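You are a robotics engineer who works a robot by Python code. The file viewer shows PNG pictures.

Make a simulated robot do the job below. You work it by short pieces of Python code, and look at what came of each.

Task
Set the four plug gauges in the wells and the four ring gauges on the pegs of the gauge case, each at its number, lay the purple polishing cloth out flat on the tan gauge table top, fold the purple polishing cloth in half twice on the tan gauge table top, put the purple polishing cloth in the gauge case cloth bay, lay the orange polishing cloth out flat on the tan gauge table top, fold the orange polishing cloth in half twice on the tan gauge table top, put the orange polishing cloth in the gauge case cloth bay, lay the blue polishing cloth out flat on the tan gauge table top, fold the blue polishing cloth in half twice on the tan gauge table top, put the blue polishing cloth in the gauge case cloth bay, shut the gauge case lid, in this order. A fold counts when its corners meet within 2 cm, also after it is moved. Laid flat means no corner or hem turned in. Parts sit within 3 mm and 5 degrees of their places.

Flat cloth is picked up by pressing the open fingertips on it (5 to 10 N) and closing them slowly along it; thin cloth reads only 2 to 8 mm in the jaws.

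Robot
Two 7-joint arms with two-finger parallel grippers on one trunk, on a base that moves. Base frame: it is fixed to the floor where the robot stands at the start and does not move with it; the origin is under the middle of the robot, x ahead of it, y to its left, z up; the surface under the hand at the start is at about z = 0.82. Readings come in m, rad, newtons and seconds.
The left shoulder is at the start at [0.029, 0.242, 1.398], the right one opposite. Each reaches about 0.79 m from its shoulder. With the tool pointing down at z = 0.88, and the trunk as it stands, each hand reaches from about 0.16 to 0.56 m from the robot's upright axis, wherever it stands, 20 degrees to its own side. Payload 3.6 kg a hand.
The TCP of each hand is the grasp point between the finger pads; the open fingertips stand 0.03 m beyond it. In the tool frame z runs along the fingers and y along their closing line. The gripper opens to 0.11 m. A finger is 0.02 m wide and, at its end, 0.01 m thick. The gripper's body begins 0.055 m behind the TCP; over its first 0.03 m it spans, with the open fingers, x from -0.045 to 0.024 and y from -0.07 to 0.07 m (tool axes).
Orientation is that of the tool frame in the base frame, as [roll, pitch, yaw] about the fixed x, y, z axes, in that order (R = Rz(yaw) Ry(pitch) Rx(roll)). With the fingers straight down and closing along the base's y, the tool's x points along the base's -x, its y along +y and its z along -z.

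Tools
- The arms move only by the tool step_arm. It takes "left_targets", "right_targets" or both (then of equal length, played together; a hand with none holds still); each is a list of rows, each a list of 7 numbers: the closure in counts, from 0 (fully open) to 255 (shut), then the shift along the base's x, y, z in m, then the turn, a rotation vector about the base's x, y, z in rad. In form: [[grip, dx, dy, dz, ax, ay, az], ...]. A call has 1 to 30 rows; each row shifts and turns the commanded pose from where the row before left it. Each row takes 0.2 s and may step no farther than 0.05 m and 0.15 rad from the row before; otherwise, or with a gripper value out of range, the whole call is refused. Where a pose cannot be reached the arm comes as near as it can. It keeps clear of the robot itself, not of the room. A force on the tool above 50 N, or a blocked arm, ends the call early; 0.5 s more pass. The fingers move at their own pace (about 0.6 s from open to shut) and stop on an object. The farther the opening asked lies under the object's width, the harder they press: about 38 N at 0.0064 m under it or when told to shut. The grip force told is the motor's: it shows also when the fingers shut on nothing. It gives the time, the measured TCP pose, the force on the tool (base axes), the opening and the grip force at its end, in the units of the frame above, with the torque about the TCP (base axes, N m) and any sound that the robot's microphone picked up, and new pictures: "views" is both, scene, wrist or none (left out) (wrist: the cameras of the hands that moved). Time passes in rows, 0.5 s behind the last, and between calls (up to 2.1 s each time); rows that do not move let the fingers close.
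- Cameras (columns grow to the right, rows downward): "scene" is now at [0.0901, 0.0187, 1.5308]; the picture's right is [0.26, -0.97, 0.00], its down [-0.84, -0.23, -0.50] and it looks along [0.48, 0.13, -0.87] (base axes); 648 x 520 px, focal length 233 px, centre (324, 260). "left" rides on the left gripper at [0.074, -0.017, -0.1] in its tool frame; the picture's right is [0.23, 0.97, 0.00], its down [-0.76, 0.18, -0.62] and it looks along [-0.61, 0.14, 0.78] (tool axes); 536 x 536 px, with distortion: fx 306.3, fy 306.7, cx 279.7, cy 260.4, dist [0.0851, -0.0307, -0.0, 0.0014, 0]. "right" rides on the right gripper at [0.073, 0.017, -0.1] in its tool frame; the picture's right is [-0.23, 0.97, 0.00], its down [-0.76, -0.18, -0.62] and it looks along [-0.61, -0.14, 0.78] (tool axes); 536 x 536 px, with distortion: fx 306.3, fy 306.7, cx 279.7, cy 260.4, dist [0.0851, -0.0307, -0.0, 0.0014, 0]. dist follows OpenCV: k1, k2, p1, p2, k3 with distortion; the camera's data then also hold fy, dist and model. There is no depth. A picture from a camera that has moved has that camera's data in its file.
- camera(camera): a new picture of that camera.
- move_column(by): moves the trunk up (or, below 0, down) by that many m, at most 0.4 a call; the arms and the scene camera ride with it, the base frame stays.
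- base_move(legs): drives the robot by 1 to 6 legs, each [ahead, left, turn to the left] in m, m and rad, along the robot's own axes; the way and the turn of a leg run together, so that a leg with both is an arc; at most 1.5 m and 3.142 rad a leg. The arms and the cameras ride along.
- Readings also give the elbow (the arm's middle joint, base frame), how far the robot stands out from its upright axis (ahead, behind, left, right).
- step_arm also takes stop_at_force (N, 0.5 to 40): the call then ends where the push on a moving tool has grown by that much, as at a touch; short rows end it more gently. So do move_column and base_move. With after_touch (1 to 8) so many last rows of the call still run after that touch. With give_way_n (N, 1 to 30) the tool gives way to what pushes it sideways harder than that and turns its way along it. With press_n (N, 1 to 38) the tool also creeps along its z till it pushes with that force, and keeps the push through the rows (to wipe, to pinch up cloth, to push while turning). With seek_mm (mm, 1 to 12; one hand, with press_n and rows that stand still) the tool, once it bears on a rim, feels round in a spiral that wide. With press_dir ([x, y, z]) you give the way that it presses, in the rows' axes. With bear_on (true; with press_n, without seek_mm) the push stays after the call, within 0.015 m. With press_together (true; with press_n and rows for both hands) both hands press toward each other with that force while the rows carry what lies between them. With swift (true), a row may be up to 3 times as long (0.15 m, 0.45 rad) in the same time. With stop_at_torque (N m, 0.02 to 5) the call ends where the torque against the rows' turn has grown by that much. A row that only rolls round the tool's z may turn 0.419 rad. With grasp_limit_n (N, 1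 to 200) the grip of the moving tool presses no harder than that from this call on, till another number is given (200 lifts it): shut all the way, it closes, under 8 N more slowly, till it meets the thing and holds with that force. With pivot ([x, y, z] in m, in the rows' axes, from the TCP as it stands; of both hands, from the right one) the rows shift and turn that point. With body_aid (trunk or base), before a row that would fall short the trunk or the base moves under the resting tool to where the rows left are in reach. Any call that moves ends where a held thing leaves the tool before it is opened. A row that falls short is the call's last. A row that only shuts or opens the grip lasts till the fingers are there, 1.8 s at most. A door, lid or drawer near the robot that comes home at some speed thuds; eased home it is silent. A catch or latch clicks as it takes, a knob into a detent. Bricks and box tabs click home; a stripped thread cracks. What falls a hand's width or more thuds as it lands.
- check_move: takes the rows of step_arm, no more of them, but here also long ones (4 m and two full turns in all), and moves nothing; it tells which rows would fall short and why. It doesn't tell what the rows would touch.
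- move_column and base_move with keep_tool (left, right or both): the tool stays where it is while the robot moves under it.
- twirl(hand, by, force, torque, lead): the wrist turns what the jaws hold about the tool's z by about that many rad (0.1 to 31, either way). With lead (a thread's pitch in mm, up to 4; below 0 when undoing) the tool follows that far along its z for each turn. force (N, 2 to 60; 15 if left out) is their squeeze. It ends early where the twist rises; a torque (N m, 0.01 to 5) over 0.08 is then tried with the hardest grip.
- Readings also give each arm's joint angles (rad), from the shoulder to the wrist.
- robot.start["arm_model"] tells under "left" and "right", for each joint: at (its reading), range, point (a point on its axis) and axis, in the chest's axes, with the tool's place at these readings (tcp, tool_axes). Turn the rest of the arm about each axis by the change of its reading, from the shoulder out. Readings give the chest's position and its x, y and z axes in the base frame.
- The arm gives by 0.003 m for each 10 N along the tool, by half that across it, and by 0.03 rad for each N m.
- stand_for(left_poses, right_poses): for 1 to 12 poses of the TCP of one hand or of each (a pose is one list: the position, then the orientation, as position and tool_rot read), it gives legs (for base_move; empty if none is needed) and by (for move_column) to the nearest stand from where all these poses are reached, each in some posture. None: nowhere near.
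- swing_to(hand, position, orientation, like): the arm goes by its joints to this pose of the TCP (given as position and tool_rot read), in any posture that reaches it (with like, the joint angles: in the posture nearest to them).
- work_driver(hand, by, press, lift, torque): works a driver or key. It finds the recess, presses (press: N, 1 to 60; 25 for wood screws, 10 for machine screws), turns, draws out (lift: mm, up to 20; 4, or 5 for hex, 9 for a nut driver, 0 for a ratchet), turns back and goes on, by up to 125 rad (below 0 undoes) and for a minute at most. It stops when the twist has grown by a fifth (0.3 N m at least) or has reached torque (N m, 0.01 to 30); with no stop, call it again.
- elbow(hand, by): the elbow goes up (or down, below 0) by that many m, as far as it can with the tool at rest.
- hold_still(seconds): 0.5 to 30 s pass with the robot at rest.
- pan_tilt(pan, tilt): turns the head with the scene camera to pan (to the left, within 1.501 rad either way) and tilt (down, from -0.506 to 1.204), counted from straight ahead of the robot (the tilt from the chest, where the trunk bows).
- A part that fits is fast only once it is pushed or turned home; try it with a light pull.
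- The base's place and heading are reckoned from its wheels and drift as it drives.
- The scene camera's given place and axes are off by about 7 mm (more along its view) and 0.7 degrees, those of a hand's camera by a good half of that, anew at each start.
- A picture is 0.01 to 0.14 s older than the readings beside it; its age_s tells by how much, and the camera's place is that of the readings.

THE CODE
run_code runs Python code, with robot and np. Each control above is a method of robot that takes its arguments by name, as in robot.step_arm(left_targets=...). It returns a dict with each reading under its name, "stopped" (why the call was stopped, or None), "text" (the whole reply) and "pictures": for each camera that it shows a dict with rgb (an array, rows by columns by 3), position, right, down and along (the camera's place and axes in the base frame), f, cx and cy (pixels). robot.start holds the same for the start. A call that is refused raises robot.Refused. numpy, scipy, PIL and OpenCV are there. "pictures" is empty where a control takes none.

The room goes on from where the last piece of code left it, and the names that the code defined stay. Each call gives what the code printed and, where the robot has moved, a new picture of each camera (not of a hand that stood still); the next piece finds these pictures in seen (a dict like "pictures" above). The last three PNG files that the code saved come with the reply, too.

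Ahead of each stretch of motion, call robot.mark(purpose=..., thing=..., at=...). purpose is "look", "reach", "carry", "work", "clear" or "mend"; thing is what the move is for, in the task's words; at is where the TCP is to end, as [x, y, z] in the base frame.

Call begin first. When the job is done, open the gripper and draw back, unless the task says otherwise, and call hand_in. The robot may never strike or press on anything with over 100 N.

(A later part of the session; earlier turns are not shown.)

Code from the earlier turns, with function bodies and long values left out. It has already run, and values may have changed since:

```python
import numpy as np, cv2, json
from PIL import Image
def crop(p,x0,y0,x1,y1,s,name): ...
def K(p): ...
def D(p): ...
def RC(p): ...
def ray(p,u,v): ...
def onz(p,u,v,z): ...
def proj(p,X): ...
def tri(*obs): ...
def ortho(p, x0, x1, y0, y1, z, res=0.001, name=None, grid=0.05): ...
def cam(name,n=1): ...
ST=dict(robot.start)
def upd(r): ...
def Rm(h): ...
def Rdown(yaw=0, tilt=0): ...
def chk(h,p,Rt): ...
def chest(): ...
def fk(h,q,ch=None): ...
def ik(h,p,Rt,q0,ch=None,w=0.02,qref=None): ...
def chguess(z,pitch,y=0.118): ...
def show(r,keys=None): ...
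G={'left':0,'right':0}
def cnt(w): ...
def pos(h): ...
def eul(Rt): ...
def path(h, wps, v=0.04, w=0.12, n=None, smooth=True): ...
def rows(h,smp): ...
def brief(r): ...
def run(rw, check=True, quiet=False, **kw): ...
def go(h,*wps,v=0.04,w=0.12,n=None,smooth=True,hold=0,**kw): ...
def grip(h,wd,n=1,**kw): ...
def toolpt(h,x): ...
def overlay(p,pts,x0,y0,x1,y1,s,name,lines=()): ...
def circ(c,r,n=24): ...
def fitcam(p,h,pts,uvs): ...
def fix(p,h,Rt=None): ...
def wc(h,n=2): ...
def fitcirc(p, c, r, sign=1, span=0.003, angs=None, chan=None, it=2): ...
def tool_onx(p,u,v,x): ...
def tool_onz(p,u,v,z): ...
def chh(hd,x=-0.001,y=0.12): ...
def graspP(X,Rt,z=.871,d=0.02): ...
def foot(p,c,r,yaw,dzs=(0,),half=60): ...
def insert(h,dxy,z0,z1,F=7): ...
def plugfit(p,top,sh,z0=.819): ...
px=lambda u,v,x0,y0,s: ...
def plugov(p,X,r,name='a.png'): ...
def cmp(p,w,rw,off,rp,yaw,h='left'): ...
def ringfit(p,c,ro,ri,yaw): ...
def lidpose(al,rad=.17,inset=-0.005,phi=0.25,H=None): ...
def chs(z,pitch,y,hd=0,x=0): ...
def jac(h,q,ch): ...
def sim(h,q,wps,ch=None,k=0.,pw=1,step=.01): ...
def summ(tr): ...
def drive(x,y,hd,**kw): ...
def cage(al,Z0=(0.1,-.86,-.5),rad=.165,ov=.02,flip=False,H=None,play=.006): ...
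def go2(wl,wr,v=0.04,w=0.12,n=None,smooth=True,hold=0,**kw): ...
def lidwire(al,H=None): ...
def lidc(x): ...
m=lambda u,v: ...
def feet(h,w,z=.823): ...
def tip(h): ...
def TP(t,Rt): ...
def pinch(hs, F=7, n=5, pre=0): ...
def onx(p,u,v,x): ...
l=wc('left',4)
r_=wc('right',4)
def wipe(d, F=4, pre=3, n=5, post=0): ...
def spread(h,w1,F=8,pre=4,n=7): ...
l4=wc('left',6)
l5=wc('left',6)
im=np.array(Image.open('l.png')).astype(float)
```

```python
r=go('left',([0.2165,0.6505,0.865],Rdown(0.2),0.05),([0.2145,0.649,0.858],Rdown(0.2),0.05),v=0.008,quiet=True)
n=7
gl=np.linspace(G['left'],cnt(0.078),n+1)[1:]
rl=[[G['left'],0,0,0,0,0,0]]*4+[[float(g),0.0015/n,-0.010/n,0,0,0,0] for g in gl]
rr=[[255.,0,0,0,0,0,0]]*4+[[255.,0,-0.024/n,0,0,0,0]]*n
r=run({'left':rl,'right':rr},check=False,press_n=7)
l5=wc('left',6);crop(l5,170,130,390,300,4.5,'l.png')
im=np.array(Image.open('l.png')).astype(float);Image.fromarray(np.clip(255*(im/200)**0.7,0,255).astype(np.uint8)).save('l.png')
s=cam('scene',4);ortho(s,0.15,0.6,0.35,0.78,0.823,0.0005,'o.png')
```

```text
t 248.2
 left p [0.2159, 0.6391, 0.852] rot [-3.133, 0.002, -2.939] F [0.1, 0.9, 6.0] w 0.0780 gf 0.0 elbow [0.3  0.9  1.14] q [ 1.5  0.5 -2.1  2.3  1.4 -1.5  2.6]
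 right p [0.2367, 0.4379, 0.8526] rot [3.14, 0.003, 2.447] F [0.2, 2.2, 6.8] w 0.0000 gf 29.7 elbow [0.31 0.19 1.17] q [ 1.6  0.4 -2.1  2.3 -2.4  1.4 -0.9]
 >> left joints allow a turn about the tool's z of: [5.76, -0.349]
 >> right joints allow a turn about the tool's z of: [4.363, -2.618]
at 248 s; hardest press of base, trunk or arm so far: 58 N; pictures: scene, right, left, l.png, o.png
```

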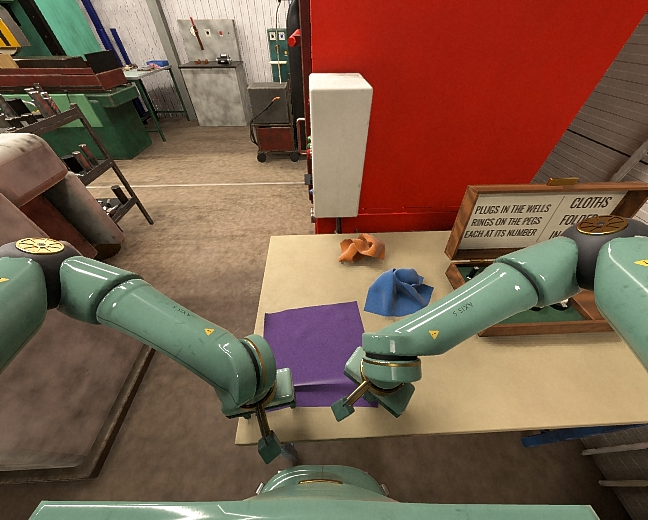

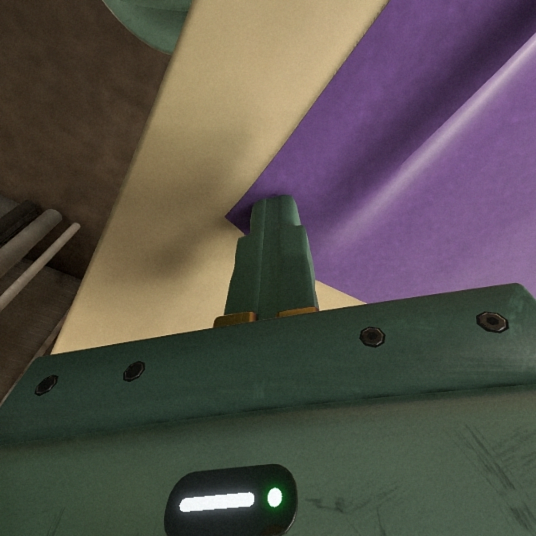

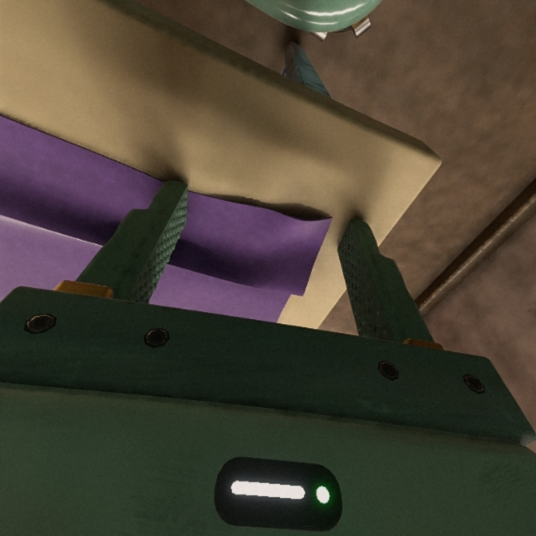

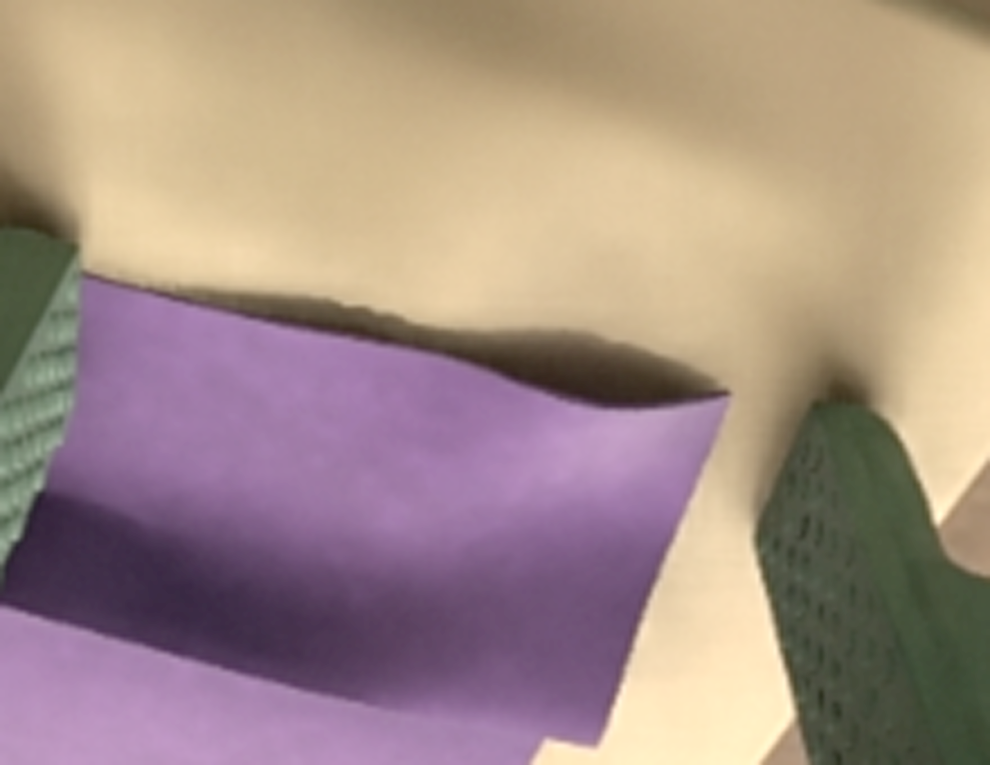

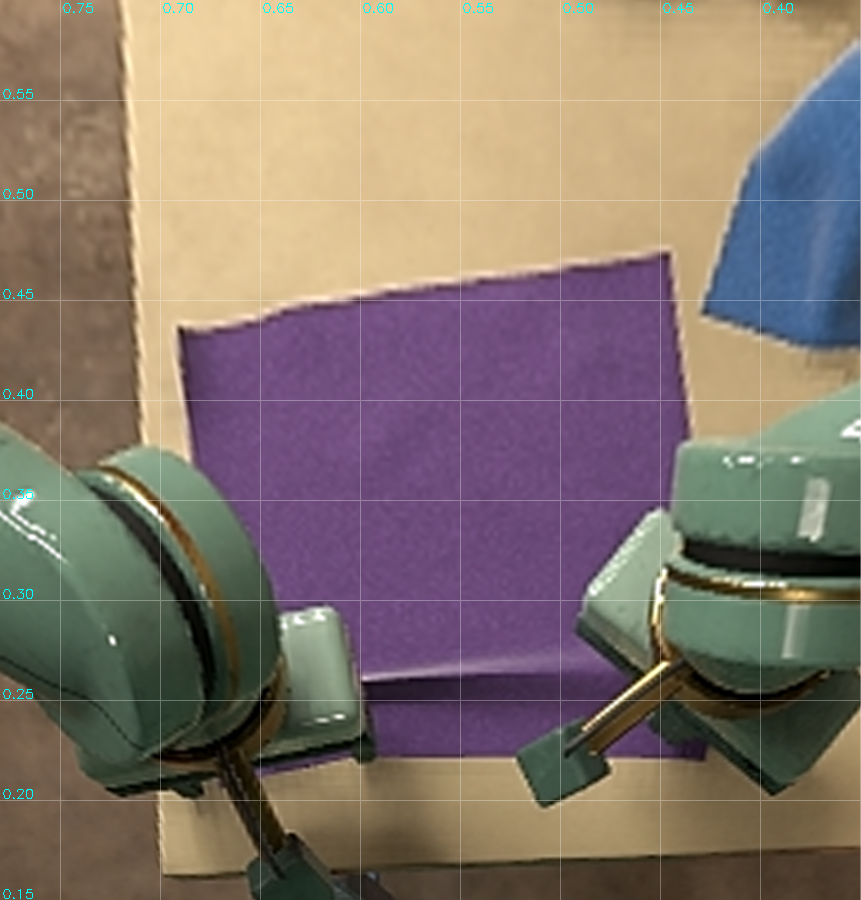

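```python
robot.mark(purpose='work',thing='purple polishing cloth',at=[0.194,0.637,0.852])
r=wipe({'left':(-0.021,-0.002)},F=5,pre=0,n=4)
l5=wc('left',4);crop(l5,170,130,390,340,4.5,'l.png')
s=cam('scene',4);ortho(s,0.15,0.6,0.35,0.78,0.823,0.0005,'o.png')
```

```text
t 249.4
 left p [0.1952, 0.6373, 0.8516] rot [-3.133, 0.002, -2.938] F [1.3, -0.5, 4.8] w 0.0780 gf 0.3 elbow [0.3  0.89 1.13] q [ 1.5  0.5 -2.1  2.4  1.4 -1.5  2.7]
 right p [0.2368, 0.4376, 0.8526] rot [3.14, 0.003, 2.447] F [-0.1, 2.1, 6.3] w 0.0000 gf 29.2 elbow [0.31 0.19 1.17] q [ 1.6  0.4 -2.1  2.3 -2.4  1.4 -0.9]
 >> left joints allow a turn about the tool's z of: [5.934, -0.349]
at 249 s; hardest press of base, trunk or arm so far: 58 N; pictures: scene, left, l.png, o.png
```

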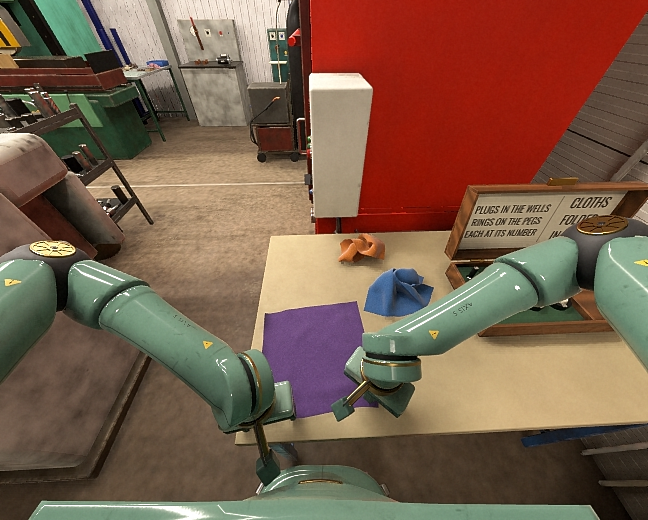

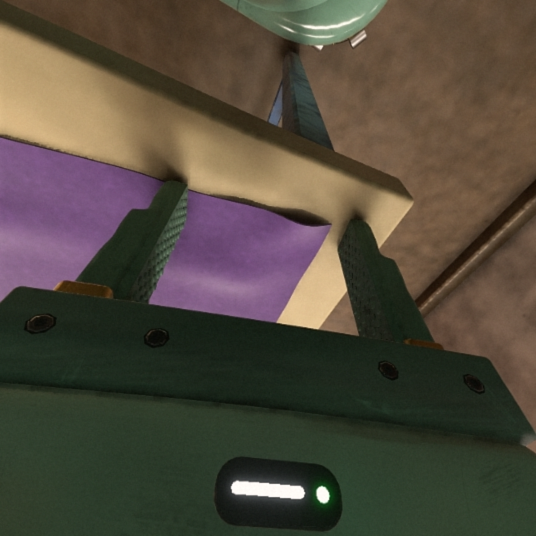

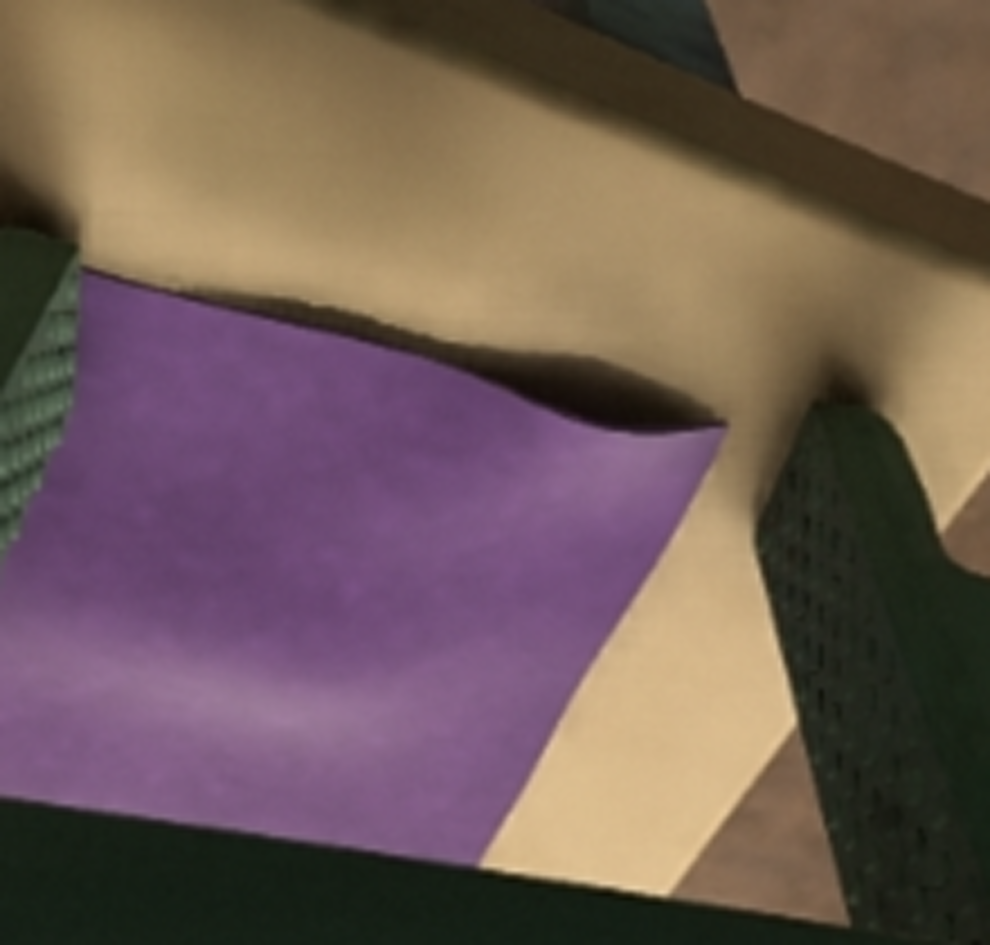

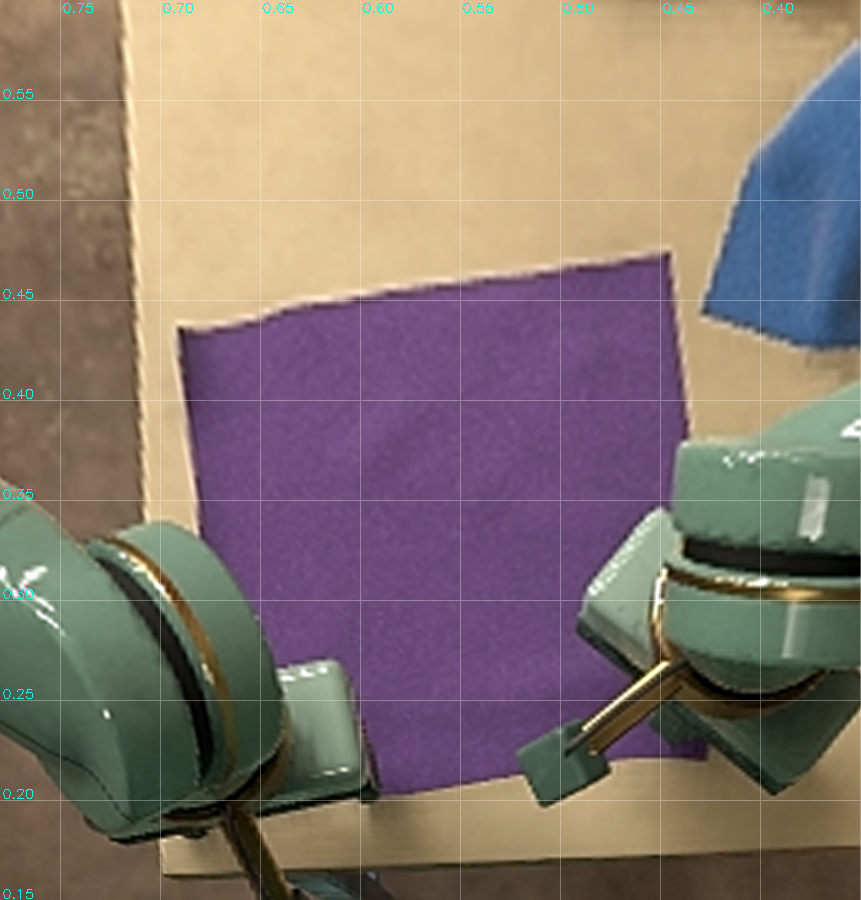

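```python
robot.mark(purpose='clear',thing='purple polishing cloth',at=[0.225,0.665,0.915])
r=go2([([0.197,0.638,0.875],Rdown(0.15),0.078),([0.215,0.655,0.91],Rdown(-0.6),0.05),([0.22,0.66,0.915],Rdown(-1.465),0.03)],[([0.237,0.438,0.875],Rdown(-0.7),0.0),([0.24,0.43,0.91],Rdown(-1.0),0.02),([0.243,0.425,0.915],Rdown(-1.465),0.03)],v=0.03,w=0.14,hold=3)
s=cam('scene',4);ortho(s,0.15,0.6,0.35,0.78,0.823,0.0005,'o.png')
l=wc('left',4);r_=wc('right',4)
ortho(l,0.16,0.50,0.55,0.73,0.822,0.0004,'l.png',0.02);ortho(r_,0.16,0.50,0.38,0.56,0.822,0.0004,'r.png',0.02)
```

```text
NOT RUN: left hand would fall short: row 1, 2 (row 1: the arm would meet the robot's body; short by 0.016 m and 0.035 rad; another posture of the arm reaches the last pose; with body_aid the robot looks for a place from which the rows are in reach)
Traceback (most recent call last):
  File "code111", line 2, in <module>
    r=go2([([0.197,0.638,0.875],Rdown(0.15),0.078),([0.215,0.655,0.91],Rdown(-0.6),0.05),([0.22,0.66,0.915],Rdown(-1.465),0.03)],[([0.237,0.438,0.875],Rdown(-0.7),0.0),([0.24,0.43,0.91],Rdown(-1.0),0.02),([0.243,0.425,0.915],Rdown(-1.465),0.03)],v=0.03,w=0.14,hold=3)
  File "code57", line 6, in go2
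    return run(rw,**kw)
  File "code15", line 40, in run
    if 'fall short' in t: print('NOT RUN:',t);raise RuntimeError('reach')
                                              ^^^^^^^^^^^^^^^^^^^^^^^^^^^
RuntimeError: reach
at 249 s; hardest press of base, trunk or arm so far: 58 N; pictures: scene
```

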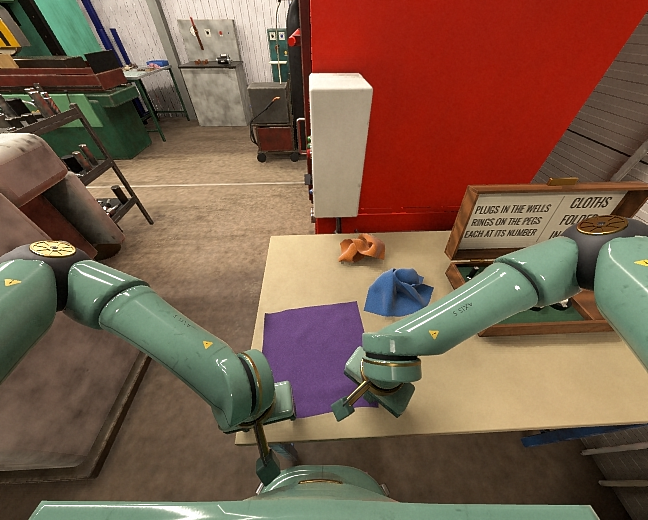

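```python
for wp in [[([0.197,0.639,0.858],Rdown(0.05),0.078),([0.205,0.648,0.885],Rdown(-0.4),0.06),([0.22,0.66,0.915],Rdown(-1.465),0.03)],
           [([0.199,0.641,0.860],Rdown(-0.1),0.078),([0.21,0.65,0.885],Rdown(-0.6),0.06),([0.22,0.66,0.915],Rdown(-1.465),0.03)]]:
    rw=rows('left',path('left',wp,0.03,0.14,None,True))
    print(np.round(rw[:3],4));print(robot.check_move(left_targets=rw)['text'])
print(robot.check_move(left_targets=[[G['left'],0,0,0.004,0,0,0]])['text'])
```

```text
[[74.1818  0.0009  0.0009  0.0033  0.0042  0.0016 -0.0787]
 [79.4126  0.0019  0.002   0.0065  0.0041  0.0014 -0.1313]
 [91.5974  0.0023  0.0026  0.0079 -0.     -0.     -0.1314]]
left hand would fall short: row 3, 4, 5 (row 3: the arm would meet the robot's body; short by 0.009 m and 0.14 rad; another posture of the arm reaches the last pose; with body_aid the robot looks for a place from which the rows are in reach)
[[74.1818  0.001   0.001   0.0022  0.0022  0.0006 -0.0788]
 [74.1818  0.0016  0.0016  0.0036  0.0037  0.0011 -0.1313]
 [77.346   0.002   0.0018  0.0045  0.0026  0.0007 -0.1314]]
every row is in reach
left hand would fall short: row 1 (row 1: the arm would meet the robot's body; short by 0.004 m and 0.0 rad; the last pose is in reach with the trunk moved by 0.05 m; with body_aid the robot looks for a place from which the rows are in reach)
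at 249 s; hardest press of base, trunk or arm so far: 58 N; pictures: scene
```

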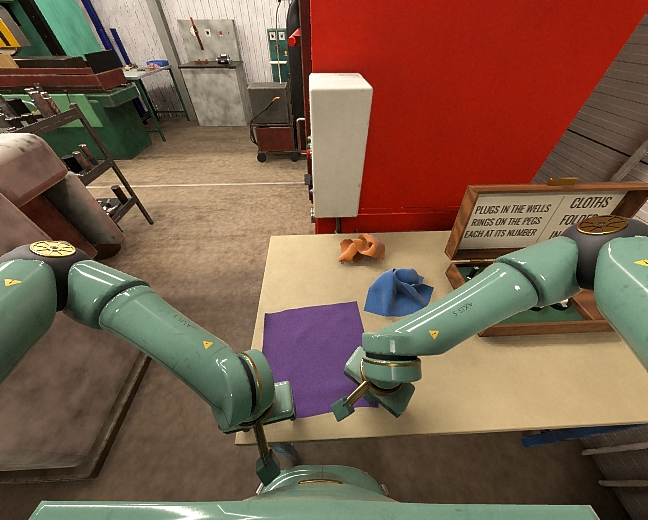

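```python
robot.mark(purpose='clear',thing='purple polishing cloth',at=[0.22,0.66,0.915])
r=go2([([0.199,0.641,0.860],Rdown(-0.1),0.078),([0.21,0.65,0.885],Rdown(-0.6),0.06),([0.22,0.66,0.915],Rdown(-1.465),0.03)],[([0.237,0.438,0.875],Rdown(-0.7),0.0),([0.24,0.43,0.91],Rdown(-1.0),0.02),([0.243,0.425,0.915],Rdown(-1.465),0.03)],v=0.03,w=0.14,hold=3)
s=cam('scene',4);ortho(s,0.15,0.6,0.35,0.78,0.823,0.0005,'o.png')
l=wc('left',4);r_=wc('right',4)
ortho(l,0.16,0.50,0.55,0.73,0.822,0.0004,'l.png',0.02);ortho(r_,0.16,0.50,0.38,0.56,0.822,0.0004,'r.png',0.02)
```

```text
t 252.9
 left p [0.2197, 0.6601, 0.9136] rot [3.131, -0.004, 1.672] F [0.0, 0.2, 0.0] w 0.0291 gf 0.0 elbow [0.3  0.92 1.2 ] q [ 1.7  0.6 -2.1  2.5  1.6 -1.5  0.9]
 right p [0.2429, 0.4238, 0.9125] rot [-3.135, -0.002, 1.67] F [0.1, 0.0, 0.2] w 0.0309 gf 0.1 elbow [0.29 0.15 1.18] q [ 1.6  0.6 -1.9  2.4 -2.4  1.6 -0.3]
 >> left joints allow a turn about the tool's z of: [3.84, -1.92]
 >> right joints allow a turn about the tool's z of: [3.84, -3.316]
at 253 s; hardest press of base, trunk or arm so far: 58 N; pictures: scene, right, left, o.png, l.png, r.png
```

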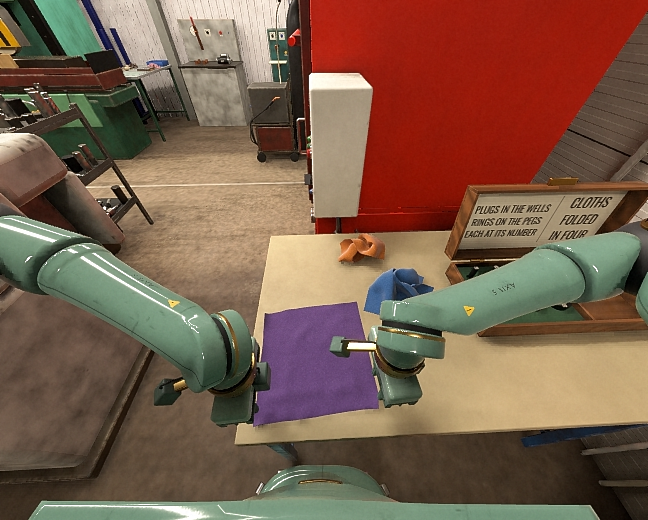

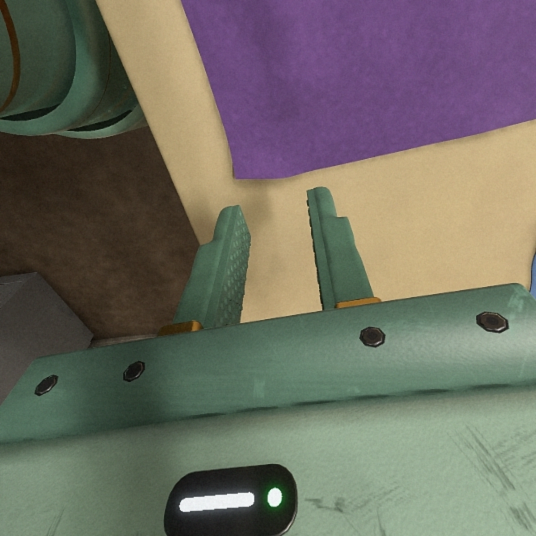

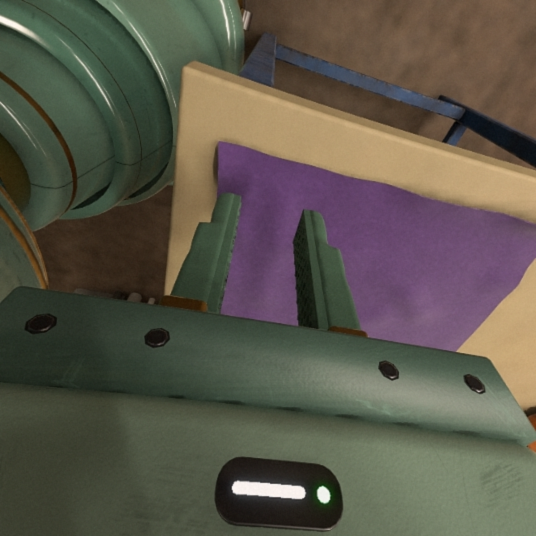

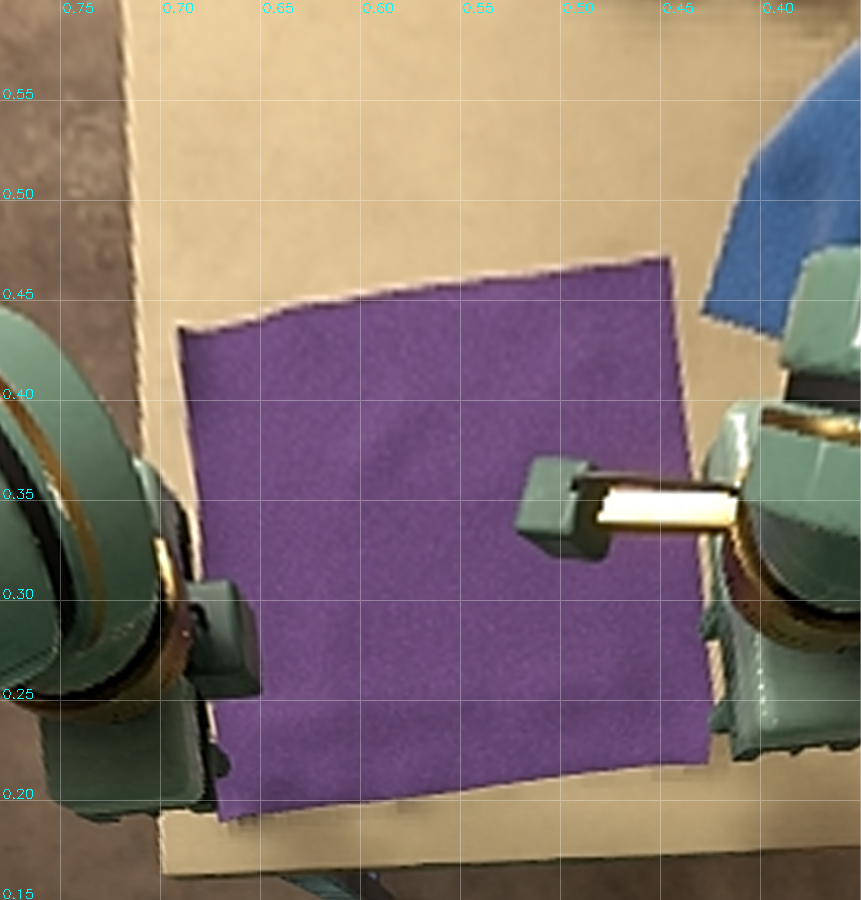

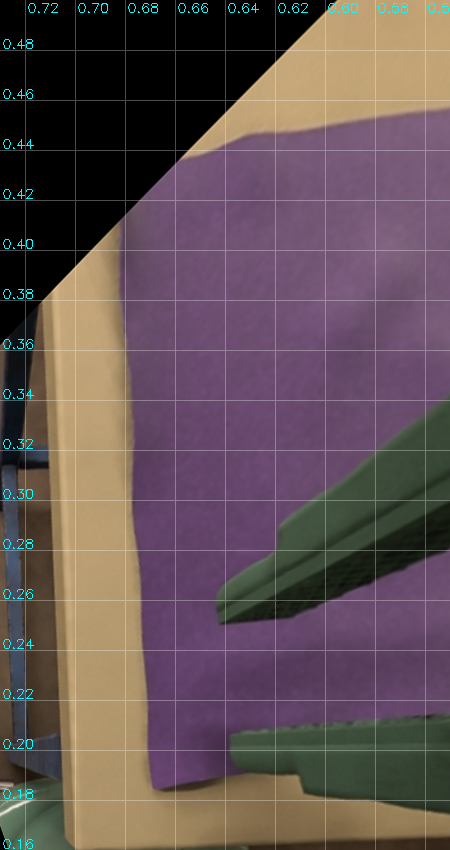

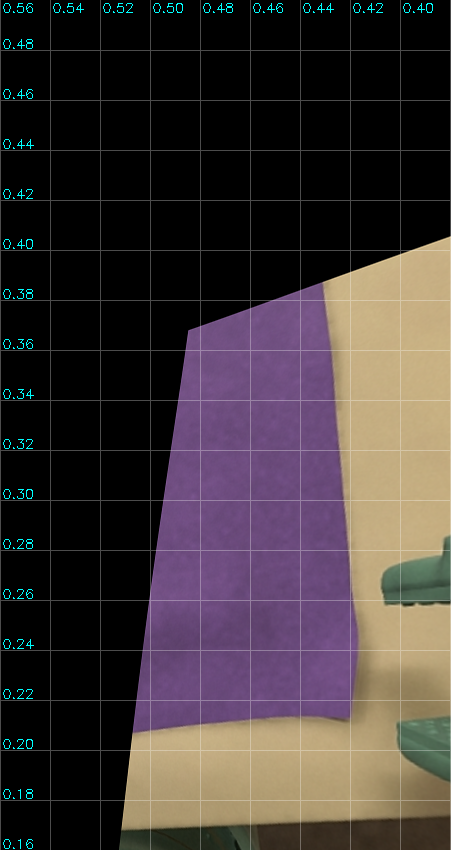

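```python
def pinch2(sh,F=7,n=5,pre=3):
    # sh: hand -> shift (dx,dy) made while closing, so that one finger stays where it is
    rw={}
    for h,d in sh.items():
        rw[h]=[[G[h],0,0,0,0,0,0]]*pre+[[float(g),d[0]/n,d[1]/n,-1e-4,0,0,0] for g in np.linspace(G[h],255,n+1)[1:]]+[[255.,0,0,0,0,0,0]]
    return run(rw,check=False,press_n=F)
a=0.105;vv=np.array([np.cos(a),np.sin(a),0]);uu=np.array([-np.sin(a),np.cos(a),0]);Ry0=Rdown(a-np.pi/2)
NL=np.array([0.1845,0.669,0]);NR=np.array([0.2125,0.4205,0])
pL=NL+0.0216*vv-0.013*uu;pR=NR+0.0216*vv+0.013*uu
Z=lambda p,z:[p[0],p[1],z]
robot.mark(purpose='reach',thing='purple polishing cloth',at=Z(pL,0.857))
r=go2([(Z(pL,0.878),Ry0,0.03),(Z(pL,0.857),Ry0,0.03)],[(Z(pR,0.878),Ry0,0.03),(Z(pR,0.857),Ry0,0.03)],v=0.025,quiet=True)
l=wc('left',3);r_=wc('right',3)
overlay(l,[],190,140,370,290,5,'l.png',feet('left',ST['left_width'],0.822));overlay(r_,[],190,140,370,290,5,'r.png',feet('right',ST['right_width'],0.822))
```

```text
at 254 s; hardest press of base, trunk or arm so far: 58 N; pictures: scene, right, left, l.png, r.png
```

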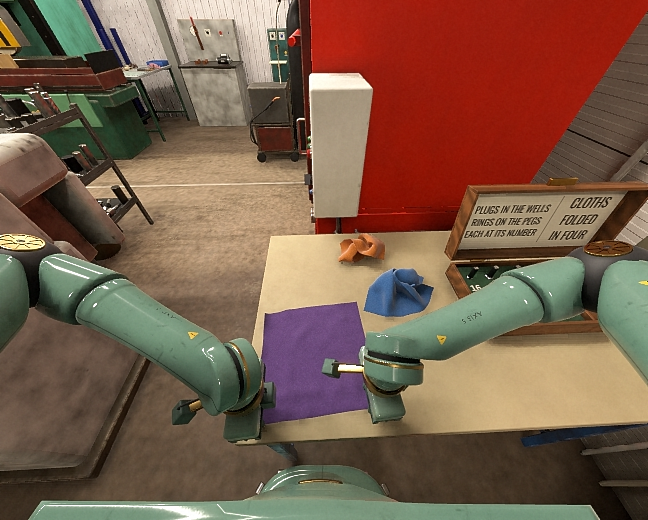

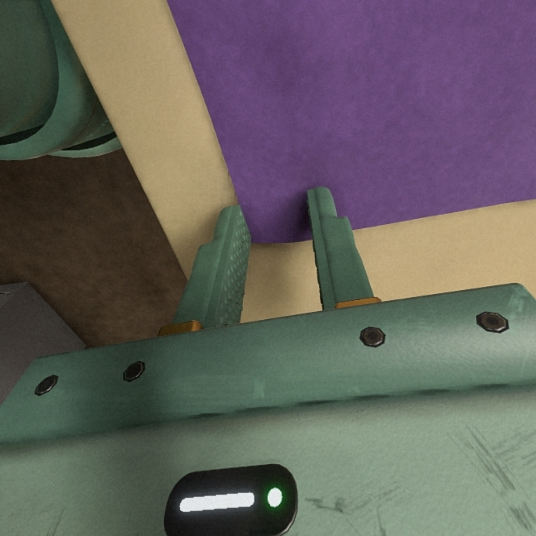

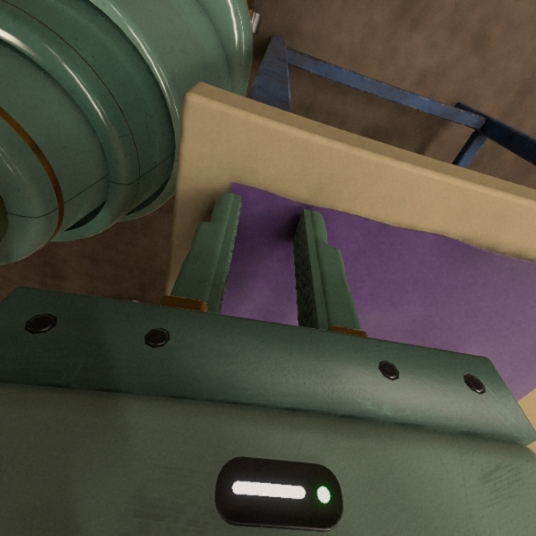

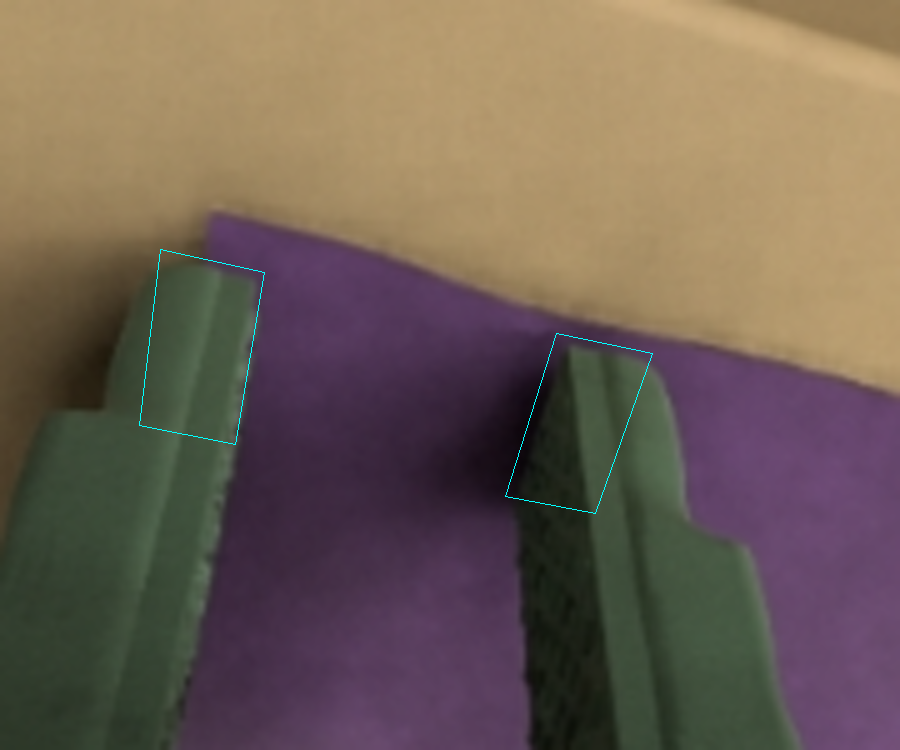

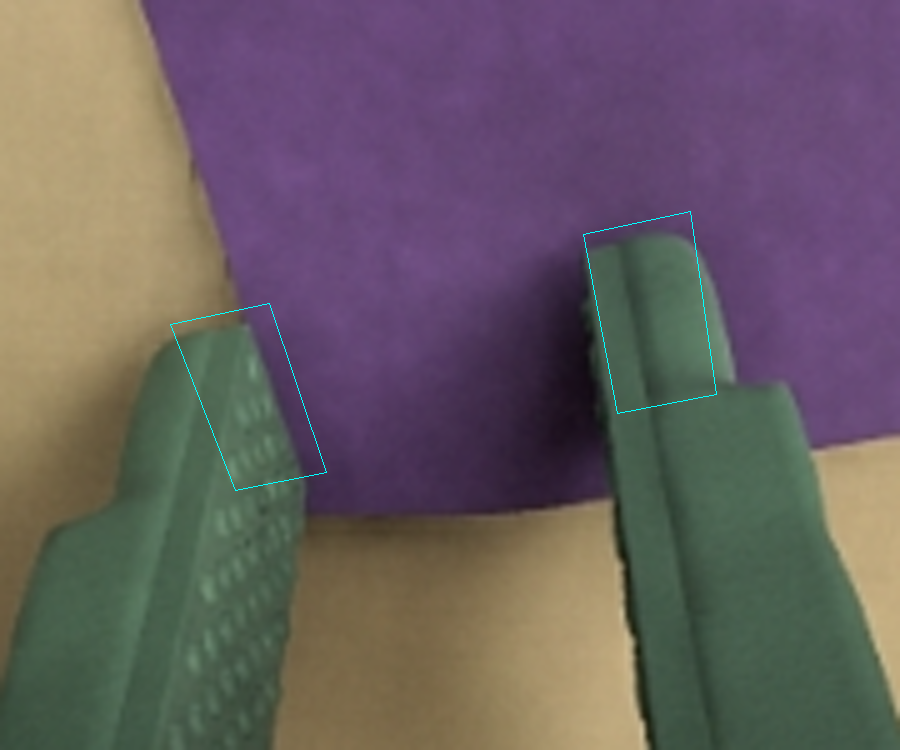

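```python
def pinch2(sh,F=7,n=5,pre=3,first={}):
    rw={}
    for h,d in sh.items():
        f=first.get(h,(0,0))
        rw[h]=[[G[h],float(f[0]),float(f[1]),0,0,0,0]]+[[G[h],0,0,0,0,0,0]]*(pre-1)+[[float(g),float(d[0]/n),float(d[1]/n),-1e-4,0,0,0] for g in np.linspace(G[h],255,n+1)[1:]]+[[255.,0,0,0,0,0,0]]
    return run(rw,check=False,press_n=F)
robot.mark(purpose='work',thing='purple polishing cloth',at=Z(pL+0.014*vv,0.853))
r=pinch2({'left':0.014*vv,'right':0.014*vv},pre=4,first={'right':0.003*vv})
l=wc('left',3);r_=wc('right',3)
crop(l,170,120,390,320,4,'l.png');crop(r_,170,120,390,320,4,'r.png')
s=cam('scene',4);ortho(s,0.15,0.6,0.35,0.78,0.823,0.0005,'o.png')
```

```text
t 256.4
 left p [0.2195, 0.6592, 0.8525] rot [-3.14, 0.001, 1.676] F [-1.3, 0.6, 7.1] w 0.0000 gf 29.3 elbow [0.29 0.92 1.15] q [ 1.5  0.6 -2.1  2.3  1.4 -1.5  0.9]
 right p [0.2482, 0.4376, 0.8527] rot [3.14, 0.0, 1.681] F [-1.4, -0.4, 6.9] w 0.0023 gf 38.4 elbow [0.3  0.17 1.14] q [ 1.5  0.5 -2.   2.2 -2.5  1.5 -0.3]
 >> left joints allow a turn about the tool's z of: [4.014, -2.094]
 >> right joints allow a turn about the tool's z of: [3.665, -3.316]
at 256 s; hardest press of base, trunk or arm so far: 58 N; pictures: scene, right, left, l.png, r.png, o.png
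```

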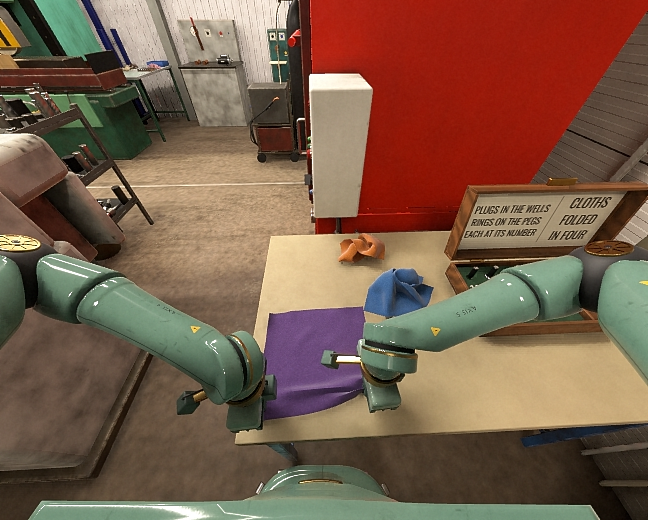

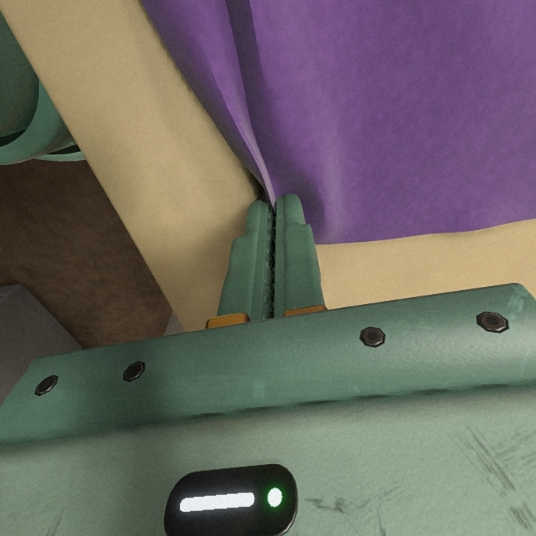

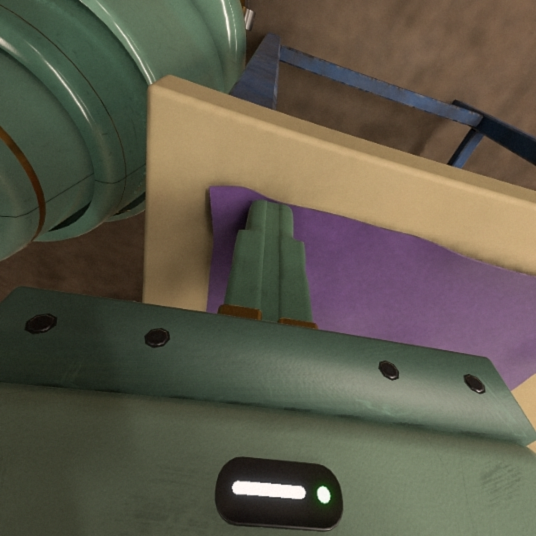

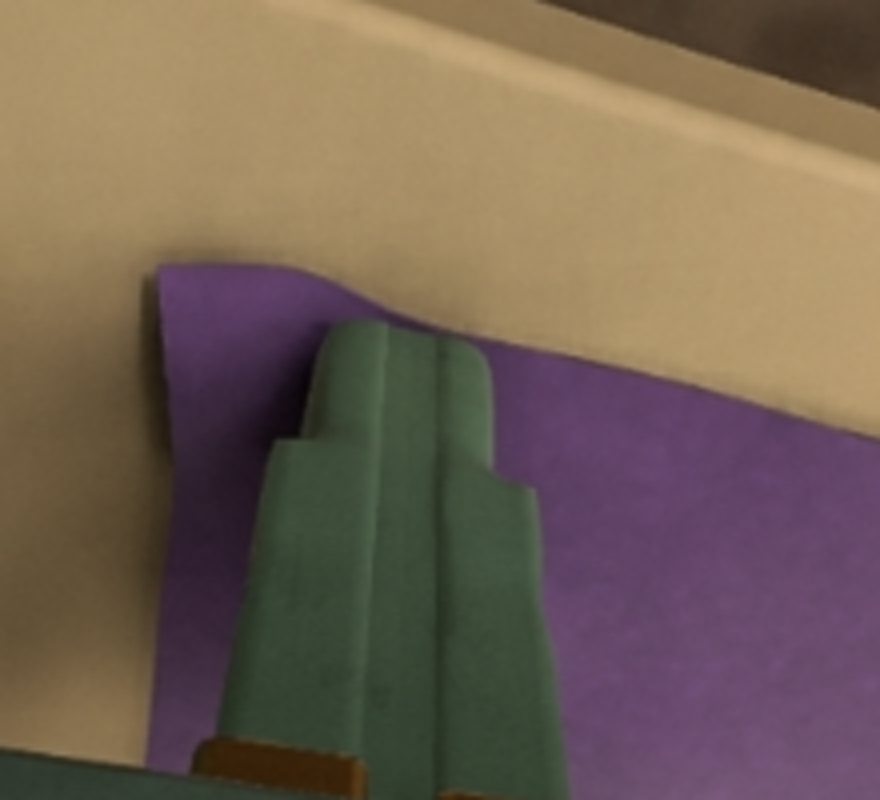

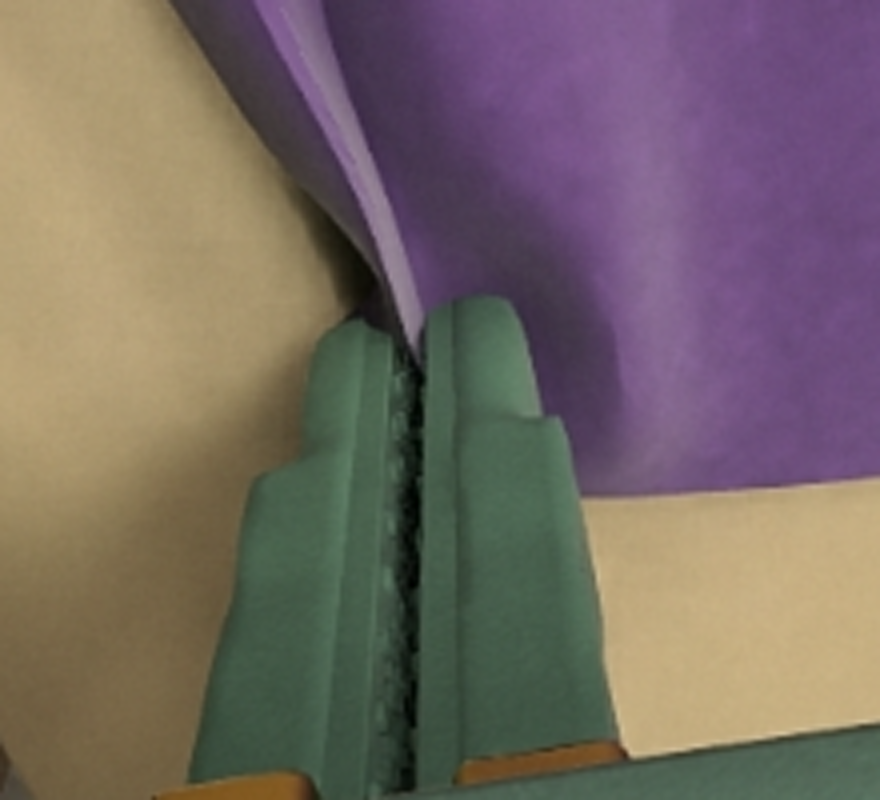

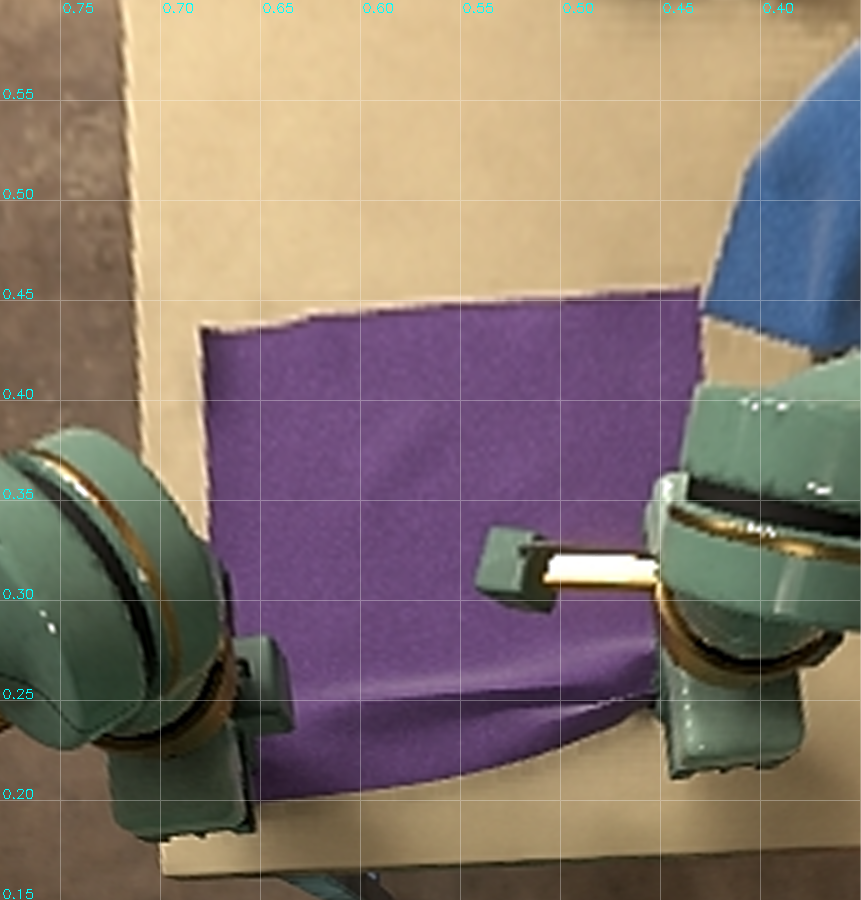

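```python
c=onz(l,*px(160,265,170,120,4),0.823);h2=onz(l,*px(150,740,170,120,4),0.822);h3=onz(l,*px(700,388,170,120,4),0.822)
print(c,h2,h3)
NL=np.array([c[0]+0.0005,c[1]-0.003,0])
pL=NL+(0.008+0.0206)*vv-0.013*uu;print(pL)
robot.mark(purpose='mend',thing='purple polishing cloth',at=Z(pL,0.857))
r=go('left',([0.2195,0.659,0.864],Ry0,0.0),(Z(pL,0.866),Ry0,0.04),(Z(pL,0.857),Ry0,0.04),v=0.007,quiet=True)
l=wc('left',3)
overlay(l,[],190,140,370,290,5,'l.png',feet('left',ST['left_width'],0.822))
```

```text
[0.1888 0.6691 0.823 ] [0.2023 0.5905 0.822 ] [0.2543 0.6743 0.822 ]
[0.2191 0.6562 0.    ]
at 258 s; hardest press of base, trunk or arm so far: 58 N; pictures: scene, left, l.png
```

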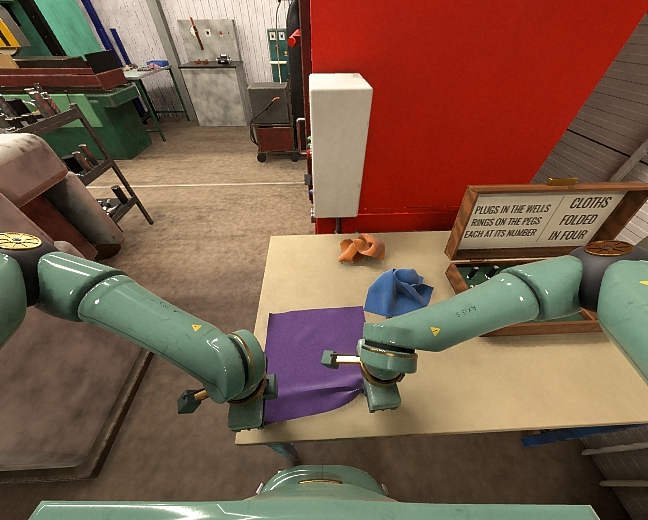

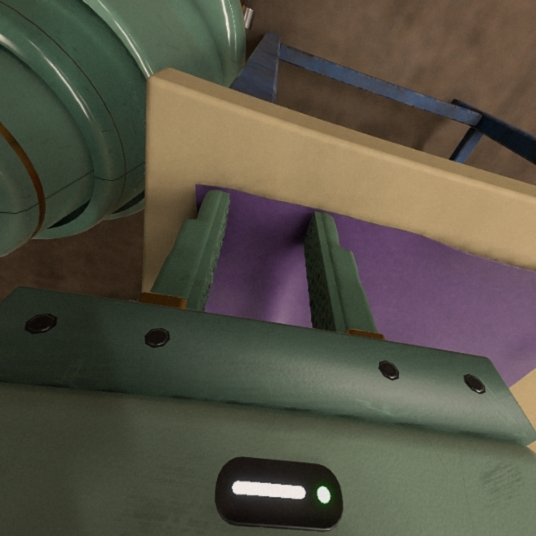

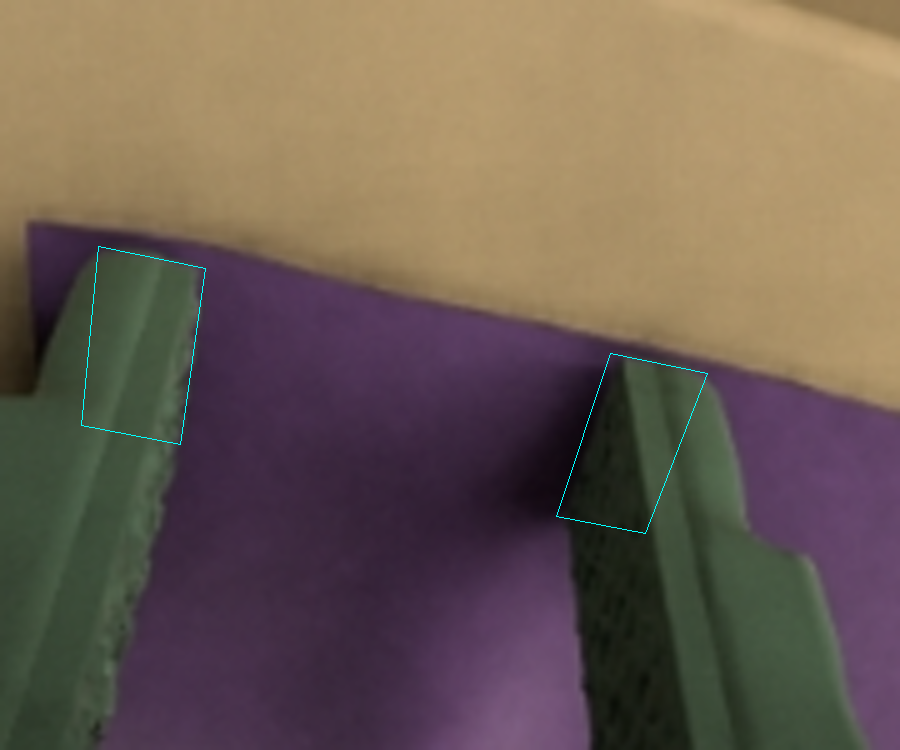

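```python
r=pinch2({'left':0.006*vv},F=9,n=6,pre=4,first={'left':-0.006*vv})
l=wc('left',3)
crop(l,170,120,390,320,4,'l.png')
s=cam('scene',4);ortho(s,0.15,0.6,0.35,0.78,0.823,0.0005,'o.png')
```

```text
t 260.1
 left p [0.2192, 0.6565, 0.8522] rot [-3.138, 0.003, 1.679] F [-2.6, 0.5, 10.4] w 0.0026 gf 38.3 elbow [0.29 0.92 1.15] q [ 1.5  0.5 -2.1  2.3  1.4 -1.5  0.9]
 right p [0.2484, 0.4377, 0.8527] rot [3.138, 0.0, 1.679] F [-0.7, -0.1, 6.7] w 0.0023 gf 37.3 elbow [0.3  0.17 1.14] q [ 1.5  0.5 -2.   2.2 -2.5  1.5 -0.3]
 >> left joints allow a turn about the tool's z of: [4.014, -2.094]
at 260 s; hardest press of base, trunk or arm so far: 58 N; pictures: scene, left, l.png, o.png
```

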